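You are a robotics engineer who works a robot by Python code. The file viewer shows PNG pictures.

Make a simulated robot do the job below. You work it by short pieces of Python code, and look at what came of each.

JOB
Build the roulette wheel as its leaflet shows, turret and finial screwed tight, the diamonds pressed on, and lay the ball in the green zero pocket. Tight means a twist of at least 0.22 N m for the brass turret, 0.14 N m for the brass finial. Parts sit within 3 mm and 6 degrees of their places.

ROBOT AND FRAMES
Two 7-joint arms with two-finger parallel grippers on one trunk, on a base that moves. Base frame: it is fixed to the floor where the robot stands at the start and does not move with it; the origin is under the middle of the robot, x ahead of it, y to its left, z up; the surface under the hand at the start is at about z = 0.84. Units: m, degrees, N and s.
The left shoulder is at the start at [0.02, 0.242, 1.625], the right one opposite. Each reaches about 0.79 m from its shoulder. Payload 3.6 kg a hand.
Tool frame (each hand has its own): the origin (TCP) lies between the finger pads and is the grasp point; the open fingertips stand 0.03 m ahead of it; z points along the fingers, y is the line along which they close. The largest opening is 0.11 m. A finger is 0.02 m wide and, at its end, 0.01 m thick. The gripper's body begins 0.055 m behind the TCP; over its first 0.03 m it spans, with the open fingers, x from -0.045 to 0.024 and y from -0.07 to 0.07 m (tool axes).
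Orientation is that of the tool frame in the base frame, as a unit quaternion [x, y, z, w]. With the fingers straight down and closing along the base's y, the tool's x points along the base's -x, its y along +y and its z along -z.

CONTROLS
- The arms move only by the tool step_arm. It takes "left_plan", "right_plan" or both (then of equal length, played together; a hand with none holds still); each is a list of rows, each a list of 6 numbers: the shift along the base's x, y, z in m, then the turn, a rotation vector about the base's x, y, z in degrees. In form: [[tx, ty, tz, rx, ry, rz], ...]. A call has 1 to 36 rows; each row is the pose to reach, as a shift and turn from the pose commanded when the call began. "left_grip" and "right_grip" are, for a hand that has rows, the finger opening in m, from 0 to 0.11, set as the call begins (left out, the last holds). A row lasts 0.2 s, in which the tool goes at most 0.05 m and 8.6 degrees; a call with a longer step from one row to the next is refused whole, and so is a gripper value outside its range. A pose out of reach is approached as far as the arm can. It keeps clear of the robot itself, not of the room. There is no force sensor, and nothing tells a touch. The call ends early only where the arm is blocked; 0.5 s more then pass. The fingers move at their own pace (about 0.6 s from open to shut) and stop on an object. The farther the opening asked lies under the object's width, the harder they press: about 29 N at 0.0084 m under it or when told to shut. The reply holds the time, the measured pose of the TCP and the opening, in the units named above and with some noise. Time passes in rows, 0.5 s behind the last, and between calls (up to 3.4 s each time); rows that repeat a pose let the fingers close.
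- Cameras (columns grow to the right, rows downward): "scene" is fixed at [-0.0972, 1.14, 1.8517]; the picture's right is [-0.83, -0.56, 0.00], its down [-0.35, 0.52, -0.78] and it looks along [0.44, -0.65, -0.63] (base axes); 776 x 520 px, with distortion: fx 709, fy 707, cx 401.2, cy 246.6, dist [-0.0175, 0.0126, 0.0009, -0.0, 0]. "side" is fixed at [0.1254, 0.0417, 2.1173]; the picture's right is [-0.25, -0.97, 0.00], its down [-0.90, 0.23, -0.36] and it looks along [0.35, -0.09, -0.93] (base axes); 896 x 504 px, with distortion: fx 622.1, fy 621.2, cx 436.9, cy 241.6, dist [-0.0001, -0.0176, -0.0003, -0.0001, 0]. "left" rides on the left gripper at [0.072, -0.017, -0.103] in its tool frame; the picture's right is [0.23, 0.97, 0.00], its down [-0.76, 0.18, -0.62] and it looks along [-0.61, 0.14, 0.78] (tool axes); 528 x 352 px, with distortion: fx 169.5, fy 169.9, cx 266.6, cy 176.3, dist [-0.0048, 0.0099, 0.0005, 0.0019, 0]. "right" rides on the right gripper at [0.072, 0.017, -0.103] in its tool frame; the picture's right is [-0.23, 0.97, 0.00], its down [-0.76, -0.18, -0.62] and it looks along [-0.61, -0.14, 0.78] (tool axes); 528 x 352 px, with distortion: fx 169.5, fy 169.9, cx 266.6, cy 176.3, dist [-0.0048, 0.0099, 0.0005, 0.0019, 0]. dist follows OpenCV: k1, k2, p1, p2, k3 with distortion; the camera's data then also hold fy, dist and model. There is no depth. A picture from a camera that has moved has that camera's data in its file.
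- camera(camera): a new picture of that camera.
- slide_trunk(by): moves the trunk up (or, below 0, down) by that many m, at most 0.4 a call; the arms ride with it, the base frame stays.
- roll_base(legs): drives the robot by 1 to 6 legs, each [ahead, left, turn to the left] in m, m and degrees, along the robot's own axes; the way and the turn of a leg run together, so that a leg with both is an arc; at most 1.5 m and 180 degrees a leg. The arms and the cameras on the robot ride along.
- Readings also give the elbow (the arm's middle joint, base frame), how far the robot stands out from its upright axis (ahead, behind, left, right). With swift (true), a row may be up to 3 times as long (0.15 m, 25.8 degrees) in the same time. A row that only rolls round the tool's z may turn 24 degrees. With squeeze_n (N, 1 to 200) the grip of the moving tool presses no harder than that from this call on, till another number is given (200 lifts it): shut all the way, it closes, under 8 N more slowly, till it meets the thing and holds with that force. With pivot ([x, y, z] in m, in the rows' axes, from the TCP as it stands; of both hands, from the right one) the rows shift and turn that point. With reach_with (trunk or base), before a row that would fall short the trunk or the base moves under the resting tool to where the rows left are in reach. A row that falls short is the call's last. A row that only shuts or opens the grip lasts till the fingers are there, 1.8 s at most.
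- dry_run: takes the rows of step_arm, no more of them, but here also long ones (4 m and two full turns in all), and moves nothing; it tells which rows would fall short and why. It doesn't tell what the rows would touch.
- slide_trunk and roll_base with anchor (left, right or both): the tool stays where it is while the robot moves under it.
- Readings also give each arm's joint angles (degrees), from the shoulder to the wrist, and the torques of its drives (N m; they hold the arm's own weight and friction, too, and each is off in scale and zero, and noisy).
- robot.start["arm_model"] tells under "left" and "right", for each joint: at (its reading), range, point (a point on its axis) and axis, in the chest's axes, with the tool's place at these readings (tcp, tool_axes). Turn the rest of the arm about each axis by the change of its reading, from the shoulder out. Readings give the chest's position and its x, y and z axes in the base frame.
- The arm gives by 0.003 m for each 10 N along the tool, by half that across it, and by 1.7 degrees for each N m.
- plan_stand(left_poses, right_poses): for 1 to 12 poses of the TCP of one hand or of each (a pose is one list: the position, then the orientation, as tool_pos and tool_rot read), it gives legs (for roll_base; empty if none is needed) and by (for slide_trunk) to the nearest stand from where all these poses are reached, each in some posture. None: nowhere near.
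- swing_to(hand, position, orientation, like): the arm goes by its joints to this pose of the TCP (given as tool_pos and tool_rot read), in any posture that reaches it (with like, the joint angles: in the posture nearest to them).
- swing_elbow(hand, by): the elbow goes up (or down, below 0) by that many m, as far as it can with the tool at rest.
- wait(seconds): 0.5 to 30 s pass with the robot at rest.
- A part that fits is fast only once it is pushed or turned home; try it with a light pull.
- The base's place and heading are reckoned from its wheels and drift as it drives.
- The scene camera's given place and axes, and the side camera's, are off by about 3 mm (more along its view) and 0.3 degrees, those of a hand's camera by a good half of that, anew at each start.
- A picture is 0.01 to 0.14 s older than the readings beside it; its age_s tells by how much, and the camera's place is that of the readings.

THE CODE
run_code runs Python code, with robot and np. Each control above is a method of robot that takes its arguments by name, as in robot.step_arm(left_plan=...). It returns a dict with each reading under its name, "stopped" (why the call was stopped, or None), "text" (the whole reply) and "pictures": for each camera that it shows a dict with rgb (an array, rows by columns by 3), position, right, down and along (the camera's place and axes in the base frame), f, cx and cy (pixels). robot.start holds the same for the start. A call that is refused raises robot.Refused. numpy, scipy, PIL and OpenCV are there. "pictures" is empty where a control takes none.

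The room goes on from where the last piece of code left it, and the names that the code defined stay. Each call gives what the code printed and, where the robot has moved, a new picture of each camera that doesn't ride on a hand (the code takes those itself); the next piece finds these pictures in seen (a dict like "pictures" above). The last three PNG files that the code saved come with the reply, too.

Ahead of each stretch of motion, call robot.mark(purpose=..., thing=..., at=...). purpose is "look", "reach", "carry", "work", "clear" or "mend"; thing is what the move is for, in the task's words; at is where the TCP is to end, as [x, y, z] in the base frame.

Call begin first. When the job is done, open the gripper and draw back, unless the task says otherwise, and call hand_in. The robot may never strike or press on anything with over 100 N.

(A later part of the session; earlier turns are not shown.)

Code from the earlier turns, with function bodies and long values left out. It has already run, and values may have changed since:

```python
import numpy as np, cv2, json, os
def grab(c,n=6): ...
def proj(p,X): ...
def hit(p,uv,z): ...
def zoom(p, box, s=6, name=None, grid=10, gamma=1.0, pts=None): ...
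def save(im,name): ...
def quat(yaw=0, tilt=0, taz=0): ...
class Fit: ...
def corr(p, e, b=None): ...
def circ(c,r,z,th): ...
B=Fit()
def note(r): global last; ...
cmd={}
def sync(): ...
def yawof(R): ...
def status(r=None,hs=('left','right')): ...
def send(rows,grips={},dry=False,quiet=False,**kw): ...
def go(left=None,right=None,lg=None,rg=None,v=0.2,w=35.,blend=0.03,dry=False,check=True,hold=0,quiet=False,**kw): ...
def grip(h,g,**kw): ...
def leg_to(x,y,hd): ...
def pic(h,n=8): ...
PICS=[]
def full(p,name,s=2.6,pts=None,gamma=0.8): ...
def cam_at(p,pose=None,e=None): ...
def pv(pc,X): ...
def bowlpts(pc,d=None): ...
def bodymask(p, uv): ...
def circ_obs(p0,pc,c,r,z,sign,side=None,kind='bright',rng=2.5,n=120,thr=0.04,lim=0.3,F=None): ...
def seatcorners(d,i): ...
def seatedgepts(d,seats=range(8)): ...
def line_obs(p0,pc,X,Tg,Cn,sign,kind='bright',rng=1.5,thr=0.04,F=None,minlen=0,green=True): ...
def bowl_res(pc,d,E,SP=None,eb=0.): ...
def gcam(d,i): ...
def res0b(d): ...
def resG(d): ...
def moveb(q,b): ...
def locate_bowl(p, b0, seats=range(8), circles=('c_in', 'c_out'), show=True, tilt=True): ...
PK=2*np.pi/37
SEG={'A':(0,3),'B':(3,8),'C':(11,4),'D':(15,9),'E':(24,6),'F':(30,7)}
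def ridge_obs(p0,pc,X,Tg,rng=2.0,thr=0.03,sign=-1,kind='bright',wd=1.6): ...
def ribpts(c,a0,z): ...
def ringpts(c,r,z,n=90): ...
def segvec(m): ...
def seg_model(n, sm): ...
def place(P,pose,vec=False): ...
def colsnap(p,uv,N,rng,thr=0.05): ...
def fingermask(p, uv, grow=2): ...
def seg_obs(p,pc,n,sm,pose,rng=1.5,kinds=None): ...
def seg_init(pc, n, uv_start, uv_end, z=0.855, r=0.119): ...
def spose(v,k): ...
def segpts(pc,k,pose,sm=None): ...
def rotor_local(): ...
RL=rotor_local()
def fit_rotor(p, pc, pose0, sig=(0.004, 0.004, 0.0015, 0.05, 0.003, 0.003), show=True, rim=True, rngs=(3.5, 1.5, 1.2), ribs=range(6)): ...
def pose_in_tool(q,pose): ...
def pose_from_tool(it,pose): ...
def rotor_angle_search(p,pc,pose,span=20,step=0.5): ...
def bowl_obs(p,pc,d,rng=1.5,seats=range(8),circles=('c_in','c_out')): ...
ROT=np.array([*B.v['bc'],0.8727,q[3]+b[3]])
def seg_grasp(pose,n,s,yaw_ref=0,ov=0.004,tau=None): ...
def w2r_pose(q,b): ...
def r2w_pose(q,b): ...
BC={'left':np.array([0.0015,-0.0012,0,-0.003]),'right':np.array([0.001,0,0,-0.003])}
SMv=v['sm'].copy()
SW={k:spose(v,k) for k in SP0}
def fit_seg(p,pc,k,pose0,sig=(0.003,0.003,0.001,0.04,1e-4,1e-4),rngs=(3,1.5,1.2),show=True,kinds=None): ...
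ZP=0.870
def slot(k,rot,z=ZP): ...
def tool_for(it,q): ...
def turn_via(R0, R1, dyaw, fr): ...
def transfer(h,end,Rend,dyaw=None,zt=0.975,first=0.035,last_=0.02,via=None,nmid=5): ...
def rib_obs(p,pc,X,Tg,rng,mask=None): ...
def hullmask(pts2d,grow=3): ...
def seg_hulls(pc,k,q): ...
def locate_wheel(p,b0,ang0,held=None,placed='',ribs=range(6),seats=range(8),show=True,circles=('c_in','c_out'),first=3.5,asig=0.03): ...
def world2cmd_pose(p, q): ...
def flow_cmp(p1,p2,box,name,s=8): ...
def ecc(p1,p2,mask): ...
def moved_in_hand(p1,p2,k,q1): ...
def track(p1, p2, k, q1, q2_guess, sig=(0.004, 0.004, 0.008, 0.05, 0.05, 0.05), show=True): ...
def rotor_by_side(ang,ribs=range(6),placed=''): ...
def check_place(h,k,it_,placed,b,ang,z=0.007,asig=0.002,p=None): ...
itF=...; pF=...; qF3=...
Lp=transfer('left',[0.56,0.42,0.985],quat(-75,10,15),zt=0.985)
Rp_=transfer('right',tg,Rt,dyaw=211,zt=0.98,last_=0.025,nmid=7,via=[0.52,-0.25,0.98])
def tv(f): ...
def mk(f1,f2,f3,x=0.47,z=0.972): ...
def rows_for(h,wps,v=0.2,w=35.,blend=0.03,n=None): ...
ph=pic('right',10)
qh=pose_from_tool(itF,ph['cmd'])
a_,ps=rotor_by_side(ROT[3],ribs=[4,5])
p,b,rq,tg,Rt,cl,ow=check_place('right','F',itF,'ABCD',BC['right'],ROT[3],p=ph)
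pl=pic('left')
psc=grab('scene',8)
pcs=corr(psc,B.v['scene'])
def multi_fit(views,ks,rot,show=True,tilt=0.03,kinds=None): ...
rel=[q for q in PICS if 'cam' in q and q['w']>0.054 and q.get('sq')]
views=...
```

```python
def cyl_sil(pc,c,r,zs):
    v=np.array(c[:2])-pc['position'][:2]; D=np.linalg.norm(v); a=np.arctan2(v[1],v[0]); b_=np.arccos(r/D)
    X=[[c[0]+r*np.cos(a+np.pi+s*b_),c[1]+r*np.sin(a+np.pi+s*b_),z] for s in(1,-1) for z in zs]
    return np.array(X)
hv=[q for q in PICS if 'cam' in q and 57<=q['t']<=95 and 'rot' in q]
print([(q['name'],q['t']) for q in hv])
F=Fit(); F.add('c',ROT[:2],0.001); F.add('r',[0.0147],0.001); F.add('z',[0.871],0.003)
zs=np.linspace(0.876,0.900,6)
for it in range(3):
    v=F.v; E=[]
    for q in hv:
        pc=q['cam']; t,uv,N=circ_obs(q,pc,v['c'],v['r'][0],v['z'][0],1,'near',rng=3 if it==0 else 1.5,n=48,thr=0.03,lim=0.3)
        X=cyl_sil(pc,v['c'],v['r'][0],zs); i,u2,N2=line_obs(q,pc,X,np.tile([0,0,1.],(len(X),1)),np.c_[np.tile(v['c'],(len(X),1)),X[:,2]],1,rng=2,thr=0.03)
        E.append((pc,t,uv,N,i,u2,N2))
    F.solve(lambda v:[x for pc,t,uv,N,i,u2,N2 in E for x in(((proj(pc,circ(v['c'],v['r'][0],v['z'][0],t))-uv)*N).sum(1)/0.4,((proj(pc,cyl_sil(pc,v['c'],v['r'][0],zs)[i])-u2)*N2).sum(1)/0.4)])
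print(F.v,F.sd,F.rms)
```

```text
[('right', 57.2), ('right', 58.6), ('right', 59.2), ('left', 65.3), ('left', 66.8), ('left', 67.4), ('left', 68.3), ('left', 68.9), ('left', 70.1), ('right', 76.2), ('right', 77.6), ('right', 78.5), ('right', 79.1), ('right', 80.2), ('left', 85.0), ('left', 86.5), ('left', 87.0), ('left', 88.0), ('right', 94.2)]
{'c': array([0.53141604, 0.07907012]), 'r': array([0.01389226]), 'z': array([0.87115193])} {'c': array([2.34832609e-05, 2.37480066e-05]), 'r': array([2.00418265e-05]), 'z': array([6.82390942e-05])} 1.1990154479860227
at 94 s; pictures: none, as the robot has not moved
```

```python
ZP=0.8715; ROT[1]=0.0796
def slot(k,rot,z=None): return np.array([rot[0],rot[1],ZP if z is None else z,rot[3]-SEG[k][0]*PK,0,0])
p,b,rq,tg,Rt,cl,ow=check_place('right','F',itF,'ABCD',b,ROT[3],p=ph,z=0.0055)
go(right=[(tg+[0,0,0.006],Rt),(tg,Rt)],v=0.03,blend=0.002)
p,b,rq,tg,Rt,cl,ow=check_place('right','F',itF,'ABCD',b,ROT[3],z=0.0055)
zoom(p,(215,20,335,140),9,'a.png',gamma=0.7)
```

```text
b mm [ 1.87  0.95 -1.27 -3.85] sd [0.24 0.4  0.28 2.14] tilt [ 0.03 -0.03] rotor -174.66+-0.11 rc [ 0.15 -0.04  0.25] rms 0.49 [18, 18, 11] rib 0
    A off mm [ 0.31 -0.51  0.01] deg -0.16 10
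    D off mm [0.28 0.37 0.24] deg -0.41 21
to go [ -0.28  -0.75 -10.43] [-0.03  0.03  0.04] radial 0.70 tangential 0.40
   corners (rib clearance, outward): [(0.93, -0.79), (0.96, -0.79), (0.26, -0.41), (0.23, -0.41)]
right pos [0.4602 0.0218 0.9146] yaw -50.9 err mm [-0.4  1.2 -0.1] deg [ 0.09 -0.12 -0.39] w 0.0465 
   q [36.3, 17.4, -64.8, 110.6, 158.9, 153.4, -122.5] elbow [0.3683, -0.2163, 1.0426] 
   tq [10.59, -3.24, 2.92, 4.77, 0.15, 0.25, -0.06]
t 95.2 stopped None ["right joints allow a turn about the tool's z of: [300.0, -50.0]"] chest [0.1901, 0.1046, 1.2944]
b mm [ 1.53  0.96  0.14 -2.45] sd [0.22 0.4  0.27 2.42] tilt [0.02 0.05] rotor -174.63+-0.11 rc [0.2  0.06 0.17] rms 0.49 [19, 17, 11] rib 0
    A off mm [ 0.15 -0.58  0.02] deg 0.13 8
    D off mm [0.67 0.81 0.15] deg -0.63 18
to go [ 0.34  0.17 -1.41] [ 0.01 -0.09 -0.06] radial -0.37 tangential 0.09
   corners (rib clearance, outward): [(1.33, 0.23), (1.29, 0.23), (1.14, 0.46), (1.18, 0.46)]
at 95 s; pictures: scene, side, a.png
```

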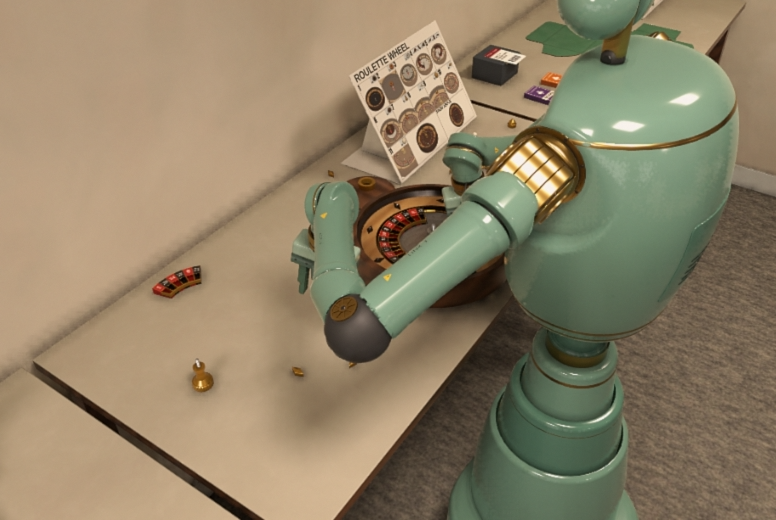

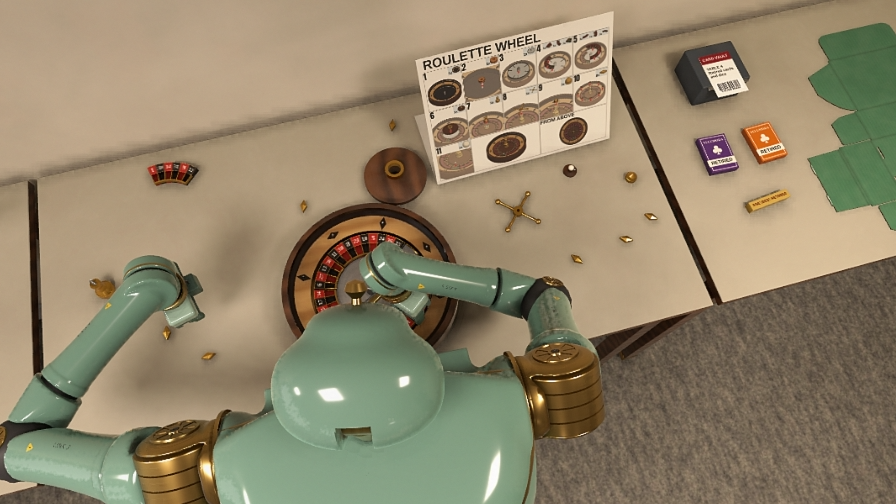

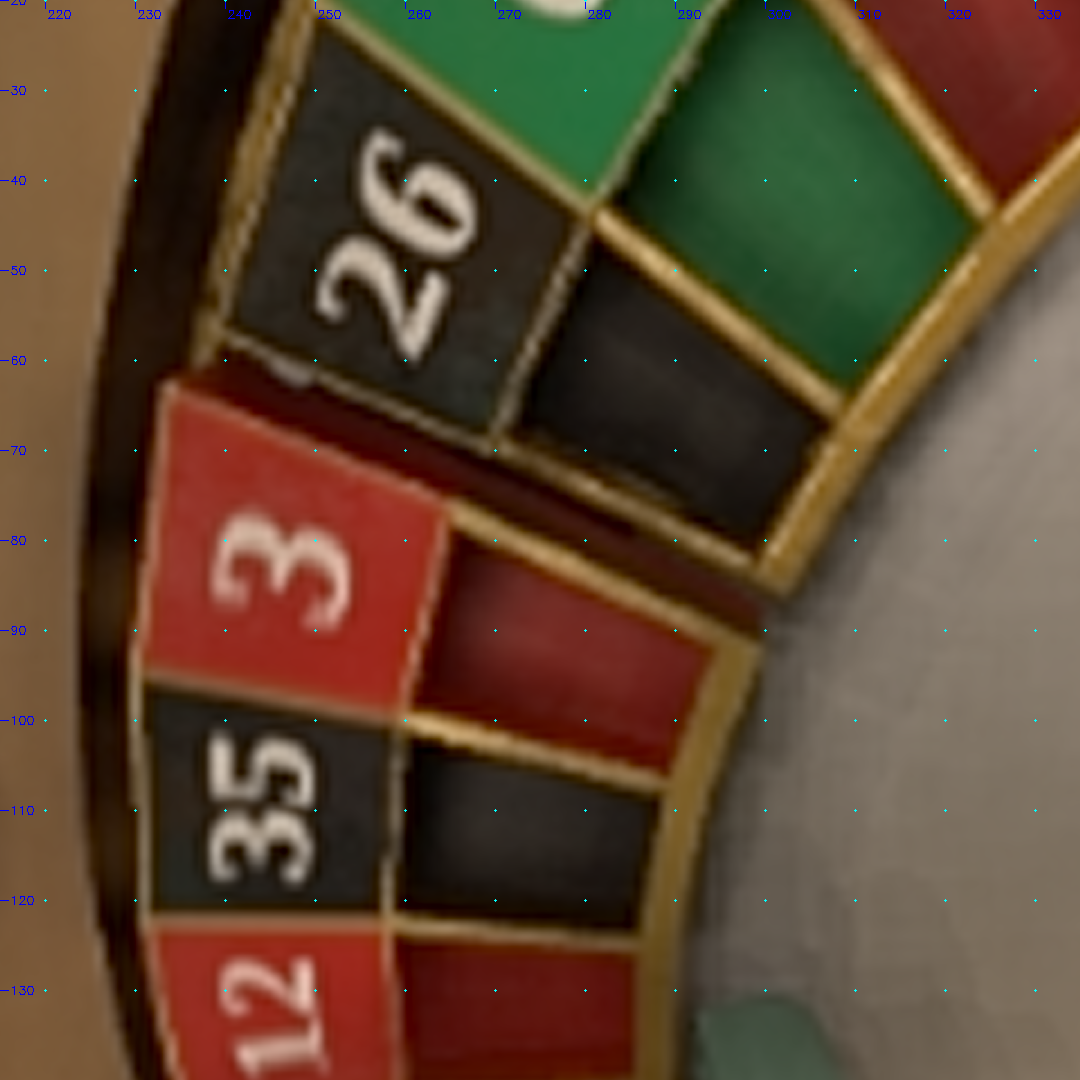

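```python
pre=p; robot.mark(purpose='clear',thing='7-pocket segment',at=[0.47,-0.1,0.985])
send({'right':[[0]*6]},{'right':0.056})
p=pic('right',8); b,rq=locate_wheel(p,b,rq[3],placed='ABCDF',asig=0.004)
qt=track(pre,p,'F',pose_from_tool(itF,pre['cmd']),world2cmd_pose(p,slot('F',rq)))
zoom(p,(200,0,350,205),5.5,'a.png',gamma=0.7,pts=np.vstack([segpts(p['cam'],k,slot(k,rq),SMv) for k in 'AF']))
```

```text
right pos [0.4603 0.0221 0.9144] yaw -50.3 err mm [-0.3  1.5 -0.3] deg [-0.03 -0.13  0.24] w 0.0555 
   q [36.4, 17.4, -65.0, 110.5, 159.0, 153.2, -122.8] elbow [0.3681, -0.2155, 1.0446] 
   tq [10.16, -2.6, 3.03, 4.51, 0.17, 0.17, 0.02]
t 95.8 stopped None ["right joints allow a turn about the tool's z of: [300.0, -50.0]"] chest [0.19, 0.1046, 1.2945]
b mm [1.24 1.85 0.02 4.53] sd [0.21 0.35 0.25 2.36] tilt [0.05 0.03] rotor -174.51+-0.17 rc [0.09 0.05 0.27] rms 0.68 [26, 19, 11] rib 0
    A off mm [ 0.06 -0.14  0.03] deg -0.08 8
    D off mm [0.83 0.44 0.15] deg 0.18 17
    F off mm [-0.52 -0.11  0.09] deg 0.19 56
track F shift from guess mm [-0.36  0.11  0.72] deg [0.09 0.24 0.07] rms 0.22 5282
at 96 s; pictures: scene, side, a.png
```

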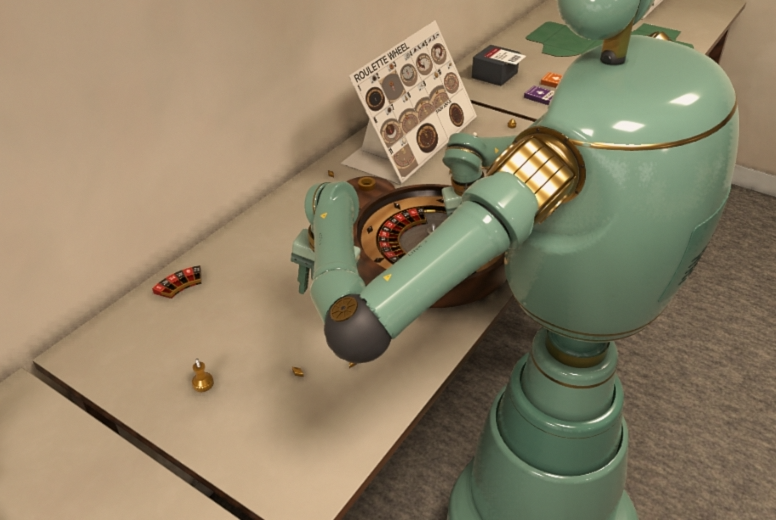

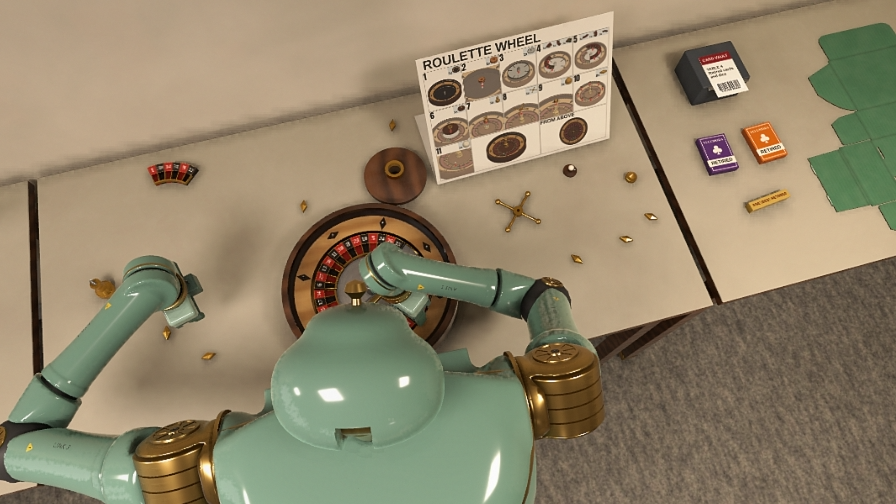

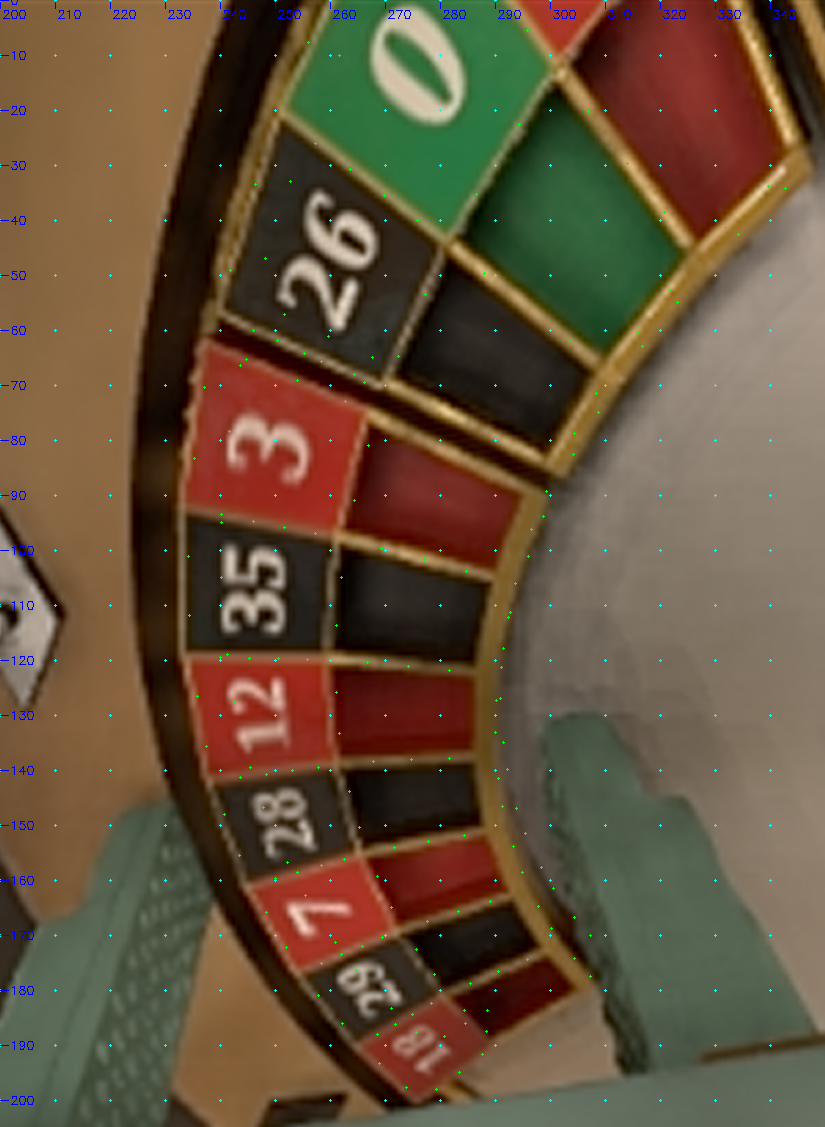

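```python
ROT[3]=np.radians(-174.6)
go(right=transfer('right',[0.50,-0.14,0.99],quat(250),dyaw=-60,zt=0.98),v=0.2,w=41,blend=0.02)
pr=pic('right',6); ps=grab('side',8); psc=grab('scene',8)
robot.mark(purpose='reach',thing='6-pocket segment',at=[0.922,0.464,0.876])
T1B=(0.195,0.15,-40); lg_=leg_to(*T1B); print(lg_)
r=note(robot.roll_base(legs=[lg_])); sync(); status(); print(r['robot x, y, heading'])
pl=pic('left'); full(pl,'a.png',pts=bowlpts(corr(pl,B.v['left'],B.v['bM'])))
zoom(ps,(280,200,460,380),6,'b.png',grid=0,gamma=0.8)
```

```text
right pos [ 0.4995 -0.139   0.9891] yaw -110.0 err mm [-0.5  1.  -0.9] deg [0.   0.   0.05] w 0.0555 
   q [25.2, 36.7, -30.5, 126.5, 154.6, 163.9, -96.4] elbow [0.3071, -0.3195, 1.0616] 
   tq [9.84, 2.97, 2.94, 3.84, 0.04, 0.11, -0.03]
t 98.2 stopped None ["right joints allow a turn about the tool's z of: [260.0, -80.0]"] chest [0.19, 0.1044, 1.2945]
[0.010932241859295358, 0.05221000255085523, -37.0]
left pos [0.6989 0.16   0.9856] yaw -112.2 err mm [0. 0. 0.] deg [0. 0. 0.] w 0.0585 
   q [31.7, 65.4, -42.2, 123.3, 90.3, -106.6, 8.8] elbow [0.6276, 0.4597, 1.1739] 
   tq [6.75, 7.45, 6.04, 2.0, -0.19, 0.08, 0.11]
right pos [ 0.3131 -0.2486  0.9902] yaw -147.0 err mm [0. 0. 0.] deg [0. 0. 0.] w 0.0555 
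   q [25.3, 36.7, -30.6, 126.6, 154.6, 163.9, -96.4] elbow [0.0505, -0.2733, 1.0596] 
   tq [9.68, 3.03, 3.4, 3.65, 0.08, 0.02, -0.04]
t 100.7 stopped None [] chest [0.2118, 0.1323, 1.2948]
[0.195, 0.1482, -40.1]
at 101 s; pictures: scene, side, a.png, b.png
```

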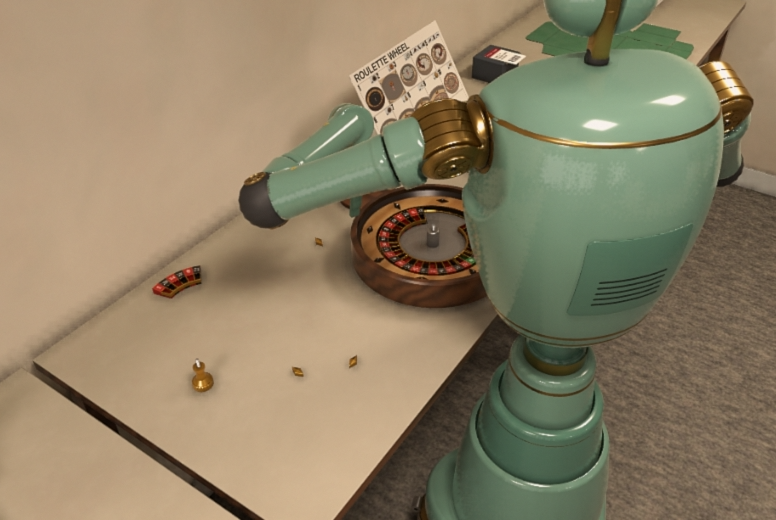

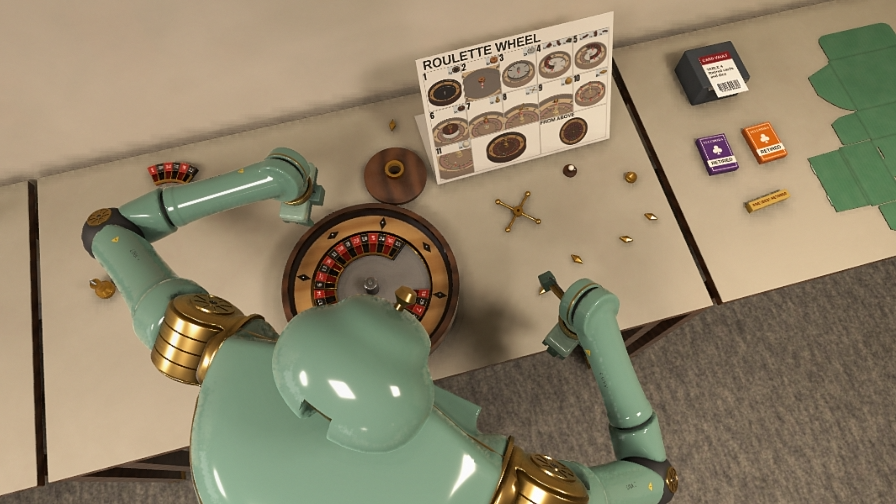

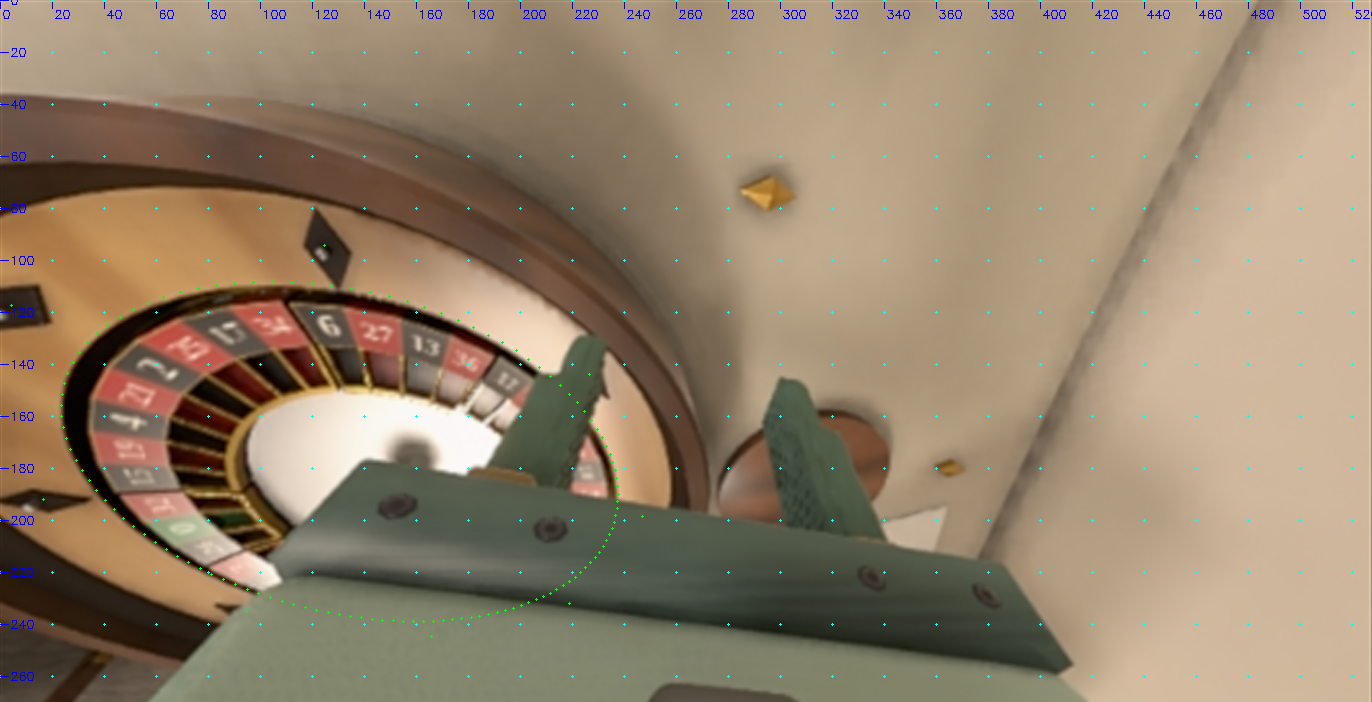

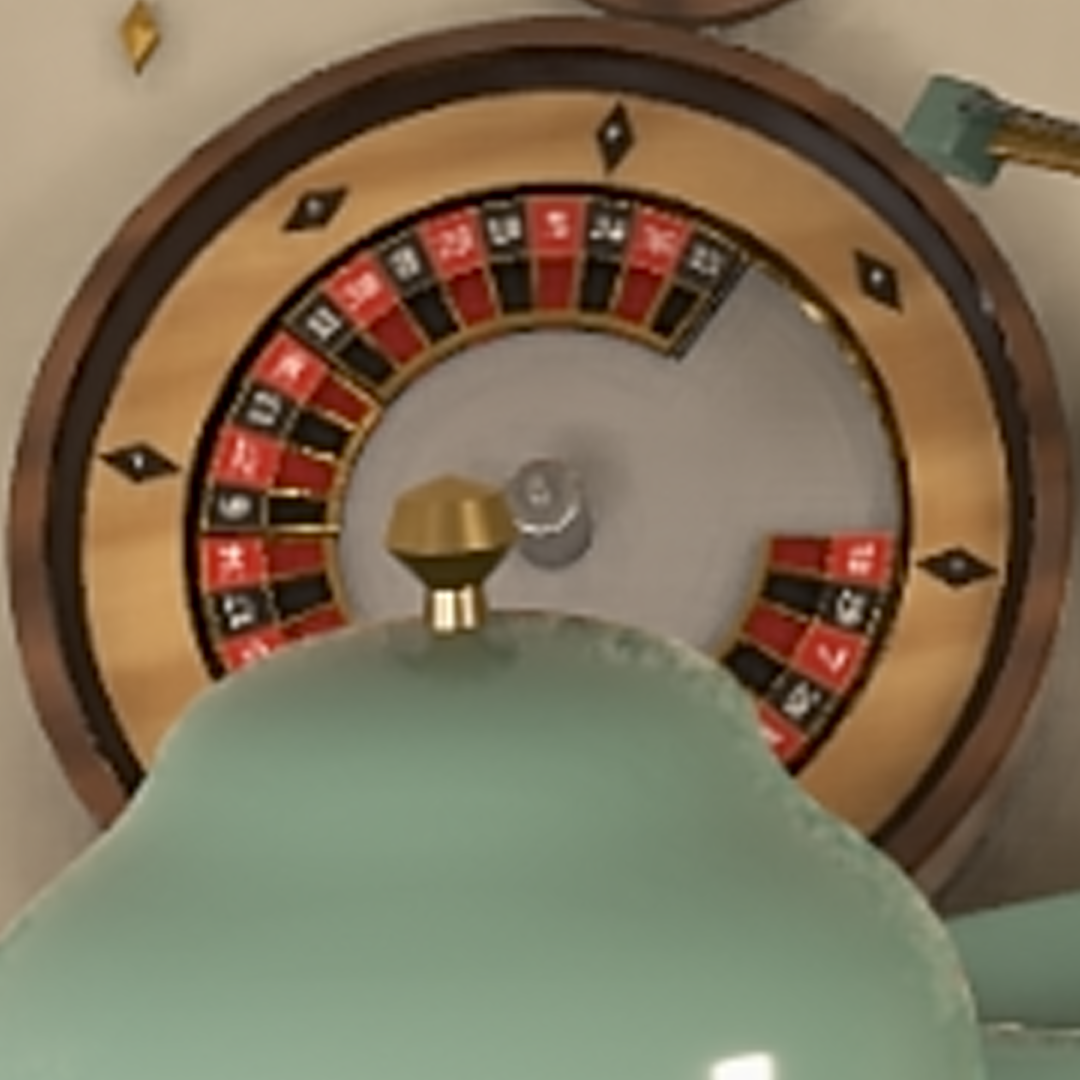

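```python
print(BC, ROT, SW['E'])
b,rq=locate_wheel(pl,BC['left'],ROT[3],placed='ABCDF')
print(rq, np.degrees(rq[3]))
full(pl,'a.png')
ps=grab('side',4); psc=grab('scene',4)
full(ps,'b.png'); full(psc,'c.png')
print(last['text'])
```

```text
{'left': array([ 0.0018, -0.0015,  0.0005, -0.003 ]), 'right': array([ 0.0014,  0.0005,  0.0003, -0.003 ])} [ 0.53133843  0.0796      0.8727     -3.04734487] [0.83520185 0.48753574 0.8392086  0.25015249]
b mm [2.61 1.56 1.03 2.43] sd [0.3  0.25 0.7  1.32] tilt [-0.04 -0.17] rotor -175.00+-0.24 rc [ 0.32  0.82 -0.25] rms 0.73 [41, 11, 29] rib 0
    A off mm [-0.4   1.25 -0.16] deg -0.23 9
    B off mm [-0.58 -0.85  0.58] deg 0.54 63
    C off mm [ 1.42  3.21 -0.49] deg -0.44 21
    D off mm [ 0.84 -0.34 -0.18] deg 0.14 15
[ 0.53165834  0.08041672  0.87244654 -3.05434391] -175.00101514022364
t: 100.7
left_tool_pos: [0.6989, 0.16, 0.9856]
left_tool_rot: [0.827, 0.556, 0.049, 0.071]
left_gripper_width: 0.0585
left_joint angles: [31.7, 65.4, -42.2, 123.3, 90.3, -106.6, 8.8]
left_joint torques: [6.75, 7.45, 6.04, 2.0, -0.19, 0.08, 0.11]
left_elbow: [0.6276, 0.4597, 1.1739]
right_tool_pos: [0.3131, -0.2486, 0.9902]
right_tool_rot: [0.959, 0.284, -0.001, -0.001]
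right_gripper_width: 0.0555
right_joint angles: [25.3, 36.7, -30.6, 126.6, 154.6, 163.9, -96.4]
right_joint torques: [9.68, 3.03, 3.4, 3.65, 0.08, 0.02, -0.04]
right_elbow: [0.0505, -0.2733, 1.0596]
trunk travel left (down, up): [-0.408, 0.355]
robot x, y, heading: [0.195, 0.1482, -40.1]
stands out: [0.43, 0.317, 0.594, 0.491]
chest position: [0.2118, 0.1323, 1.2948]
chest axes: [[0.7646, -0.6409, -0.0682], [0.6424, 0.7664, -0.0002], [0.0524, -0.0437, 0.9977]]
at 101 s; pictures: a.png, b.png, c.png
```

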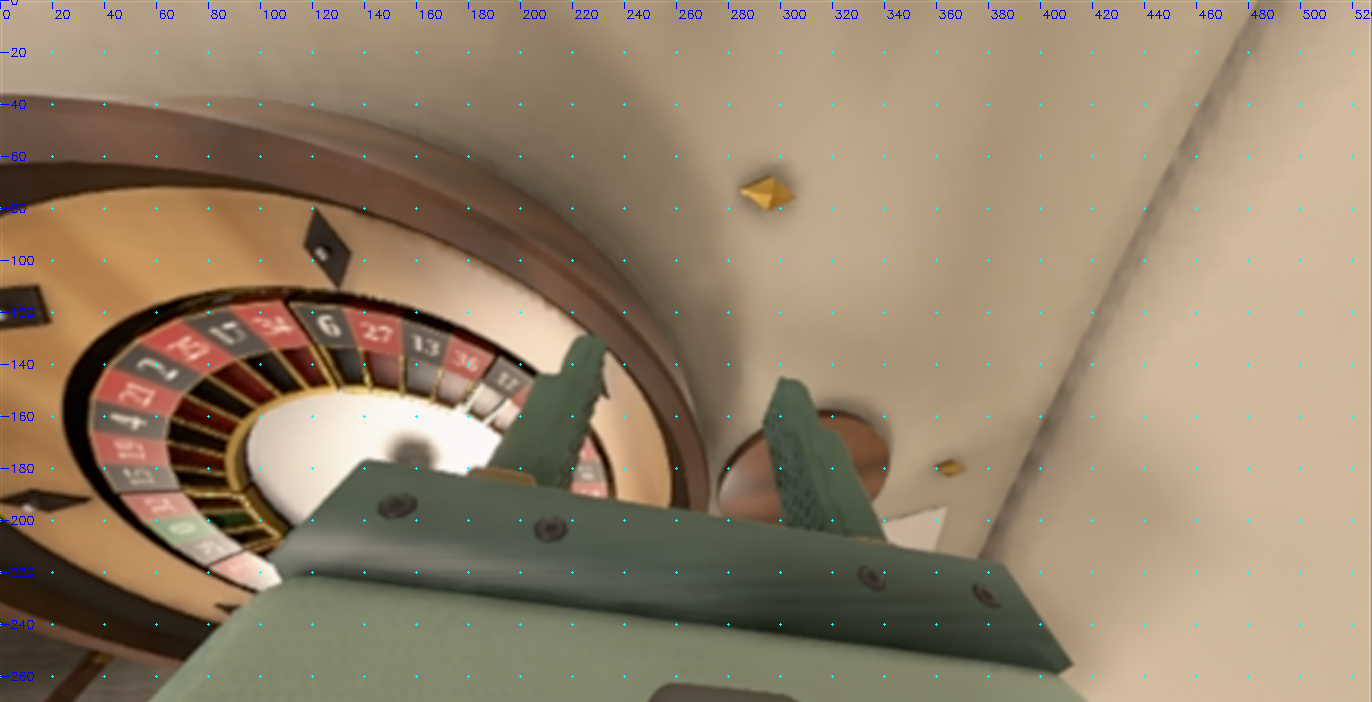

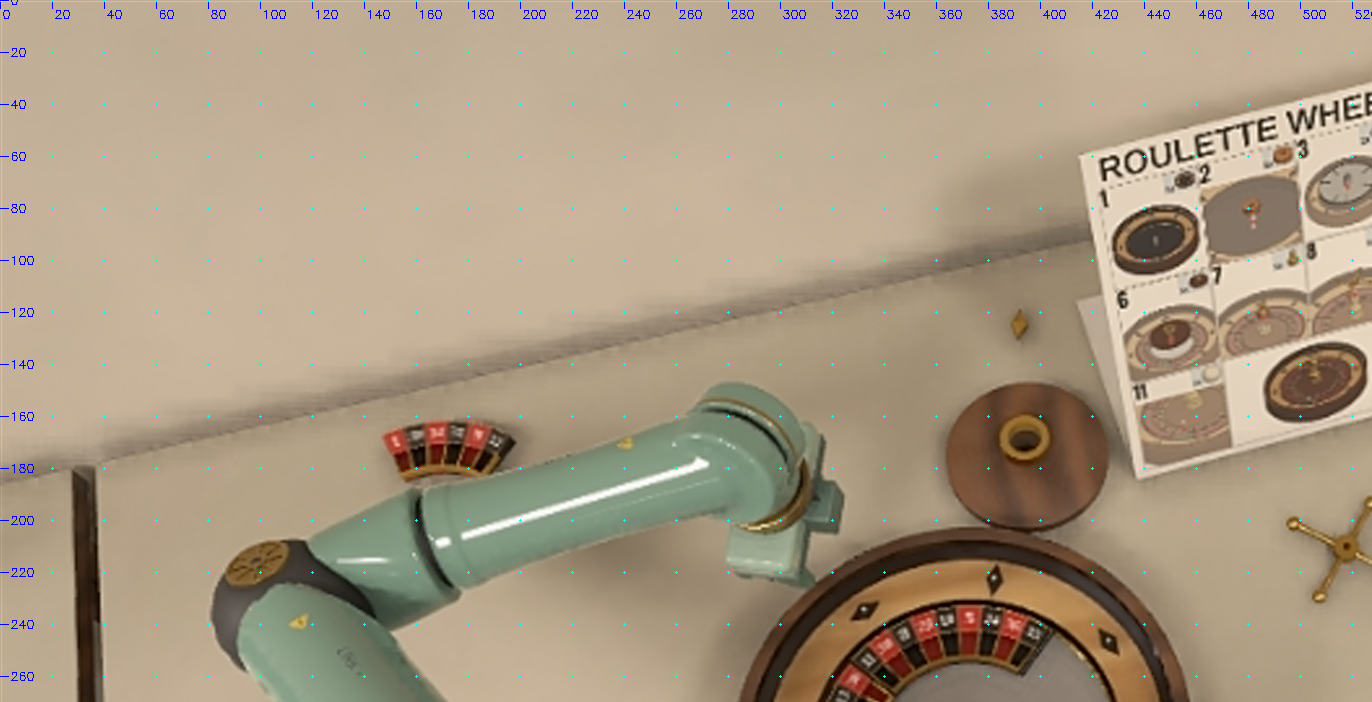

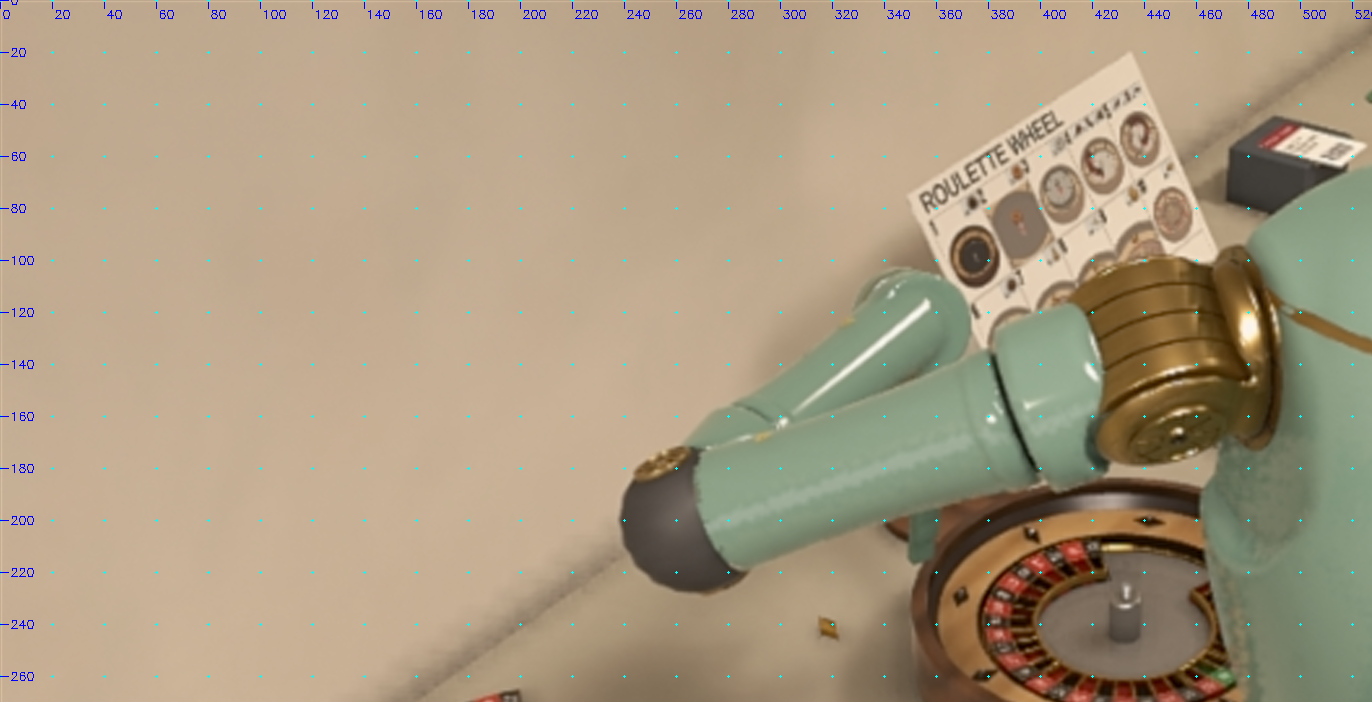

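```python
BC={'left':b.copy(),'right':b+np.array([-0.0004,0.002,-0.0002,0])}
pcs=corr(ps,B.v['side'],b)
for uv in [(60,175),(150,155),(250,131),(380,100)]:
    print(hit(pcs,uv,0.8395))
qE=fit_seg(ps,pcs,'E',SW['E'],sig=(0.003,0.003,0.0003,0.04,1e-4,1e-4))
print(qE, SW['E'])
save(ps['rgb'],'a.png') if True else None
```

```text
[0.99289894 0.72101528 0.8395    ]
[0.99296834 0.51422599 0.8395    ]
[0.99829907 0.27863982 0.8395    ]
[ 1.00517437 -0.03829221  0.8395    ]
E mid [0.9303 0.4662 0.8512] ang 14.67 tilt [-0. -0.] sd [0.25 0.18 0.3 ] [0.29 0.01 0.01] rms 0.73 66
[ 8.37365172e-01  4.90253318e-01  8.39238969e-01  2.56122840e-01
 -4.44977881e-07 -1.27389826e-08] [0.83520185 0.48753574 0.8392086  0.25015249]
at 101 s; pictures: a.png
```

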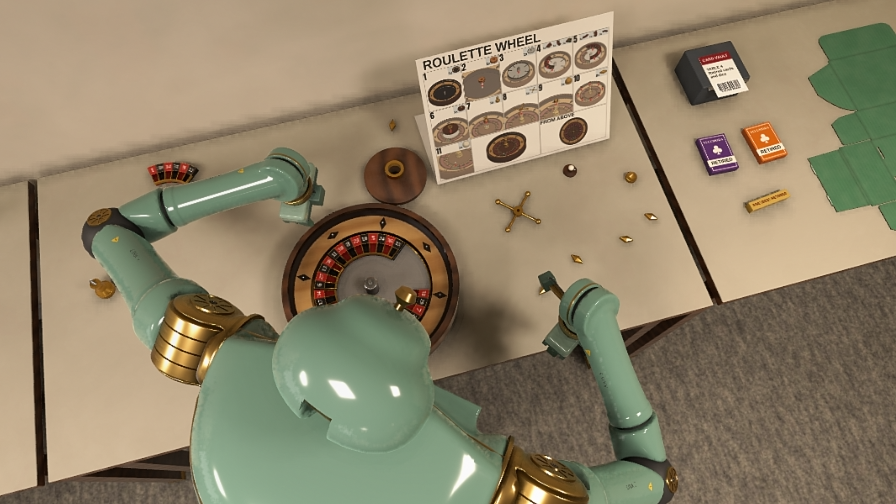

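```python
pcs=corr(ps,B.v['side']); pcc=corr(psc,B.v['scene'])
P=np.array([[x,y,0.8395] for x in(0.98,1.0,1.02) for y in np.arange(0.2,0.8,0.02)])
zoom(ps,(20,110,260,220),5,'a.png',20,pts=proj(pcs,P))
zoom(psc,(60,170,300,340),4,'b.png',20,pts=proj(pcc,P))
Pl=np.array([[x,y,0.8395] for x in(0.98,1.0,1.02) for y in np.arange(-0.3,0.6,0.02)])
zoom(pl,(340,0,528,240),4,'c.png',20,pts=proj(pl['cam'],Pl))
```

```text
Traceback (most recent call last):
  File "code92", line 6, in <module>
    zoom(pl,(340,0,528,240),4,'c.png',20,pts=proj(pl['cam'],Pl))
    ~~~~^^^^^^^^^^^^^^^^^^^^^^^^^^^^^^^^^^^^^^^^^^^^^^^^^^^^^^^^
  File "code2", line 56, in zoom
    cv2.circle(im,(int(round((q[0]-u0)*s)),int(round((q[1]-v0)*s))),1,(0,255,0),-1)
    ~~~~~~~~~~^^^^^^^^^^^^^^^^^^^^^^^^^^^^^^^^^^^^^^^^^^^^^^^^^^^^^^^^^^^^^^^^^^^^^
cv2.error: OpenCV(4.12.0) :-1: error: (-5:Bad argument) in function 'circle'
> Overload resolution failed:
>  - Can't parse 'center'. Sequence item with index 0 has a wrong type
>  - Can't parse 'center'. Sequence item with index 0 has a wrong type
at 101 s; pictures: a.png, b.png
```

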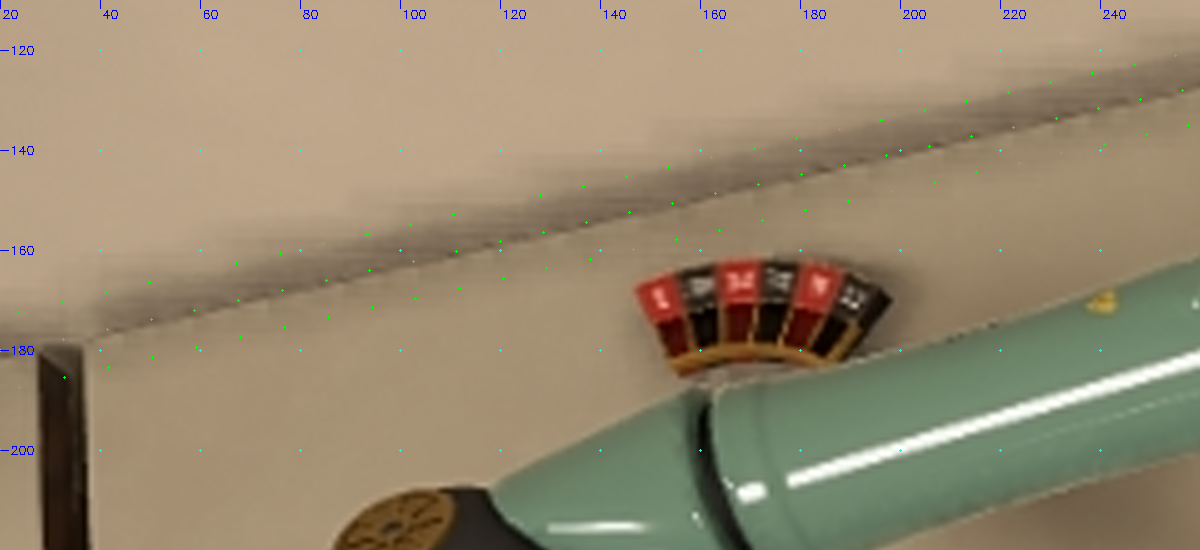

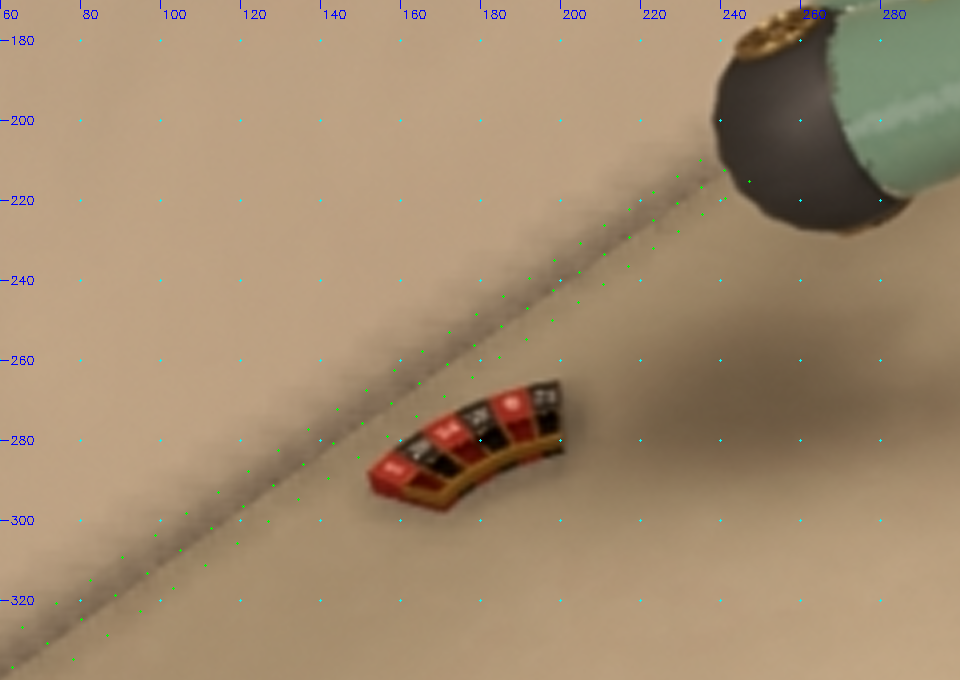

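```python
qEc=w2r_pose(np.r_[SW['E'],0,0],BC['left'])
g,Rg=seg_grasp(qEc,6,1)
print(g,yawof(Rg))
hv=g+[0,0,0.03]
robot.mark(purpose='reach',thing='segment E of the pocket ring',at=g.tolist())
W=[(np.array([0.88,0.42,0.975]),turn_via(cmd['left'][1],Rg,(yawof(Rg)-yawof(cmd['left'][1])+180)%360-180,0.9)),(hv+[0,0,0.02],Rg),(hv,Rg)]
go(left=W,lg=0.058,v=0.22)
p=pic('left',8)
qE=fit_seg(p,cam_at(p),'E',qEc[:4])
zoom(p,(150,40,380,230),5,'a.png',20,pts=proj(cam_at(p),segpts(cam_at(p),'E',qE,SMv)) if False else None)
g2,Rg2=seg_grasp(qE,6,1); print((g2-g)*1000,yawof(Rg2),qE)
```

```text
[0.92089096 0.46185824 0.8754665 ] -104.99586750136008
left pos [0.921  0.4629 0.9041] yaw -104.9 err mm [ 0.1  1.  -1.4] deg [-0.18 -0.12  0.06] w 0.0585 
   q [24.8, 71.3, -33.9, 49.5, 104.7, -70.2, -77.0] elbow [0.6189, 0.4878, 1.1946] 
   tq [5.8, 15.23, 4.89, 0.13, -0.11, 0.3, 0.15]
t 103.4 stopped None ["left joints allow a turn about the tool's z of: [90.0, -250.0]"] chest [0.2116, 0.1322, 1.2948]
E mid [0.9261 0.4595 0.8514] ang 14.34 tilt [-0.  0.] sd [0.08 0.15 0.3 ] [0.13 0.01 0.01] rms 1.16 70
[-0.21673993 -0.92165314  1.23782912] -104.85099233851011 [ 8.33302286e-01  4.84104455e-01  8.39414638e-01  2.50248744e-01
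 -8.38667568e-09  8.15718283e-07]
at 103 s; pictures: scene, side, a.png
```

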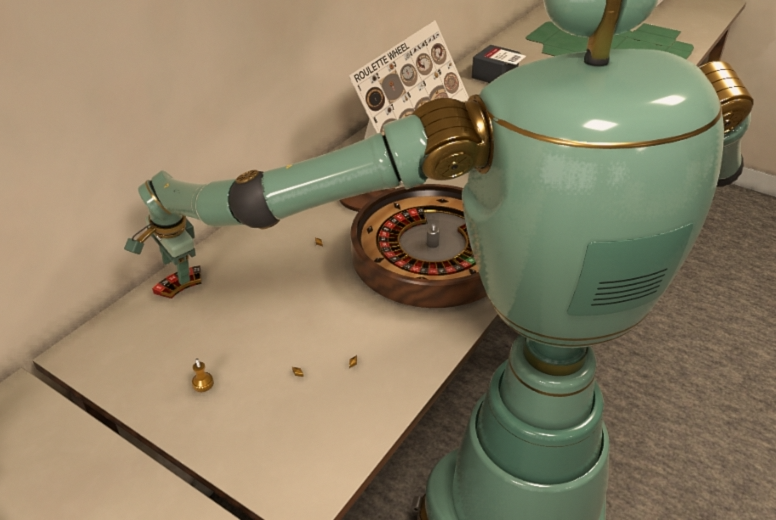

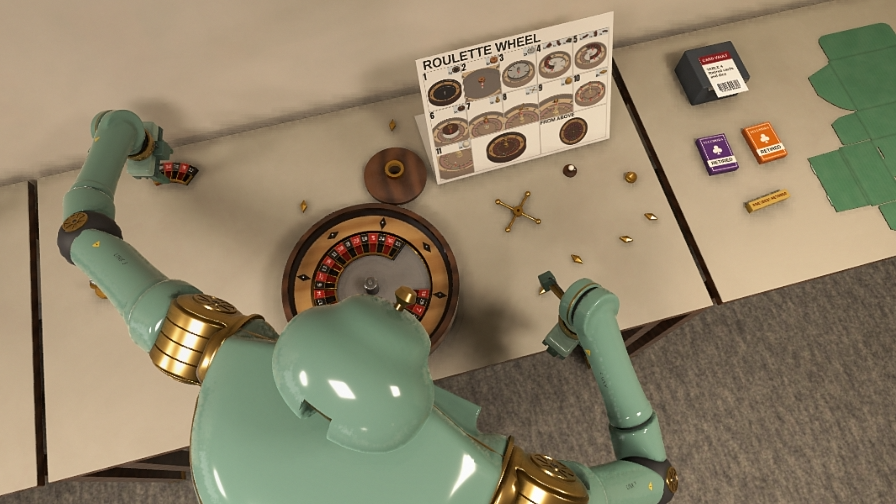

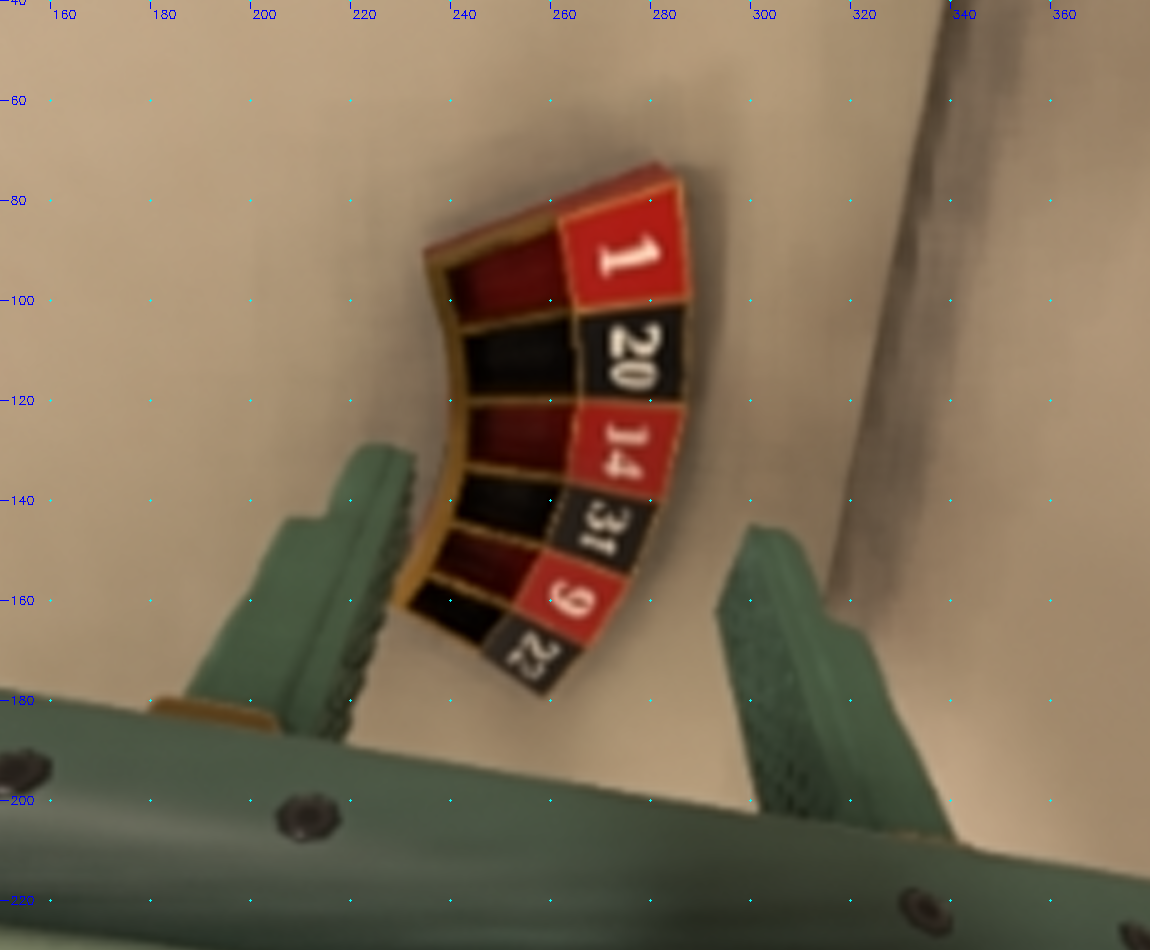

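```python
go(left=[(g2,Rg2)],v=0.08)
grip('left',0.0,squeeze_n=14)
p=pic('left',8)
qE2=fit_seg(p,cam_at(p),'E',qE[:4],sig=(0.002,0.002,0.001,0.03,0.01,0.01))
itE=pose_in_tool(qE2,p['cmd']); print((qE2-qE)[:3]*1000)
zoom(p,(150,20,380,230),5,'a.png',20)
```

```text
left pos [0.921  0.4616 0.8767] yaw -105.1 err mm [ 0.3  0.7 -0. ] deg [-0.16 -0.12 -0.25] w 0.0583 
   q [27.0, 66.4, -34.0, 42.7, 102.0, -68.5, -81.3] elbow [0.621, 0.4707, 1.176] 
   tq [6.18, 13.73, 3.85, -0.06, -0.17, 0.2, 0.14]
t 104.4 stopped None ["left joints allow a turn about the tool's z of: [90.0, -250.0]"] chest [0.2115, 0.1321, 1.2948]
left pos [0.9205 0.4615 0.8759] yaw -104.9 err mm [-0.2  0.6 -0.8] deg [-0.09 -0.05 -0.08] w 0.0463 
   q [27.1, 66.3, -34.1, 42.8, 101.8, -68.7, -81.0] elbow [0.621, 0.4707, 1.176] 
   tq [7.09, 13.87, 4.85, -0.1, 0.05, 0.14, 0.09]
t 105.7 stopped None ["left joints allow a turn about the tool's z of: [90.0, -250.0]"] chest [0.2119, 0.1322, 1.2947]
E mid [0.9258 0.4599 0.8522] ang 14.21 tilt [0.22 0.03] sd [0.09 0.17 0.29] [0.13 0.26 0.4 ] rms 1.14 61
[-0.21481266  0.67520987  0.95136033]
at 106 s; pictures: scene, side, a.png
```

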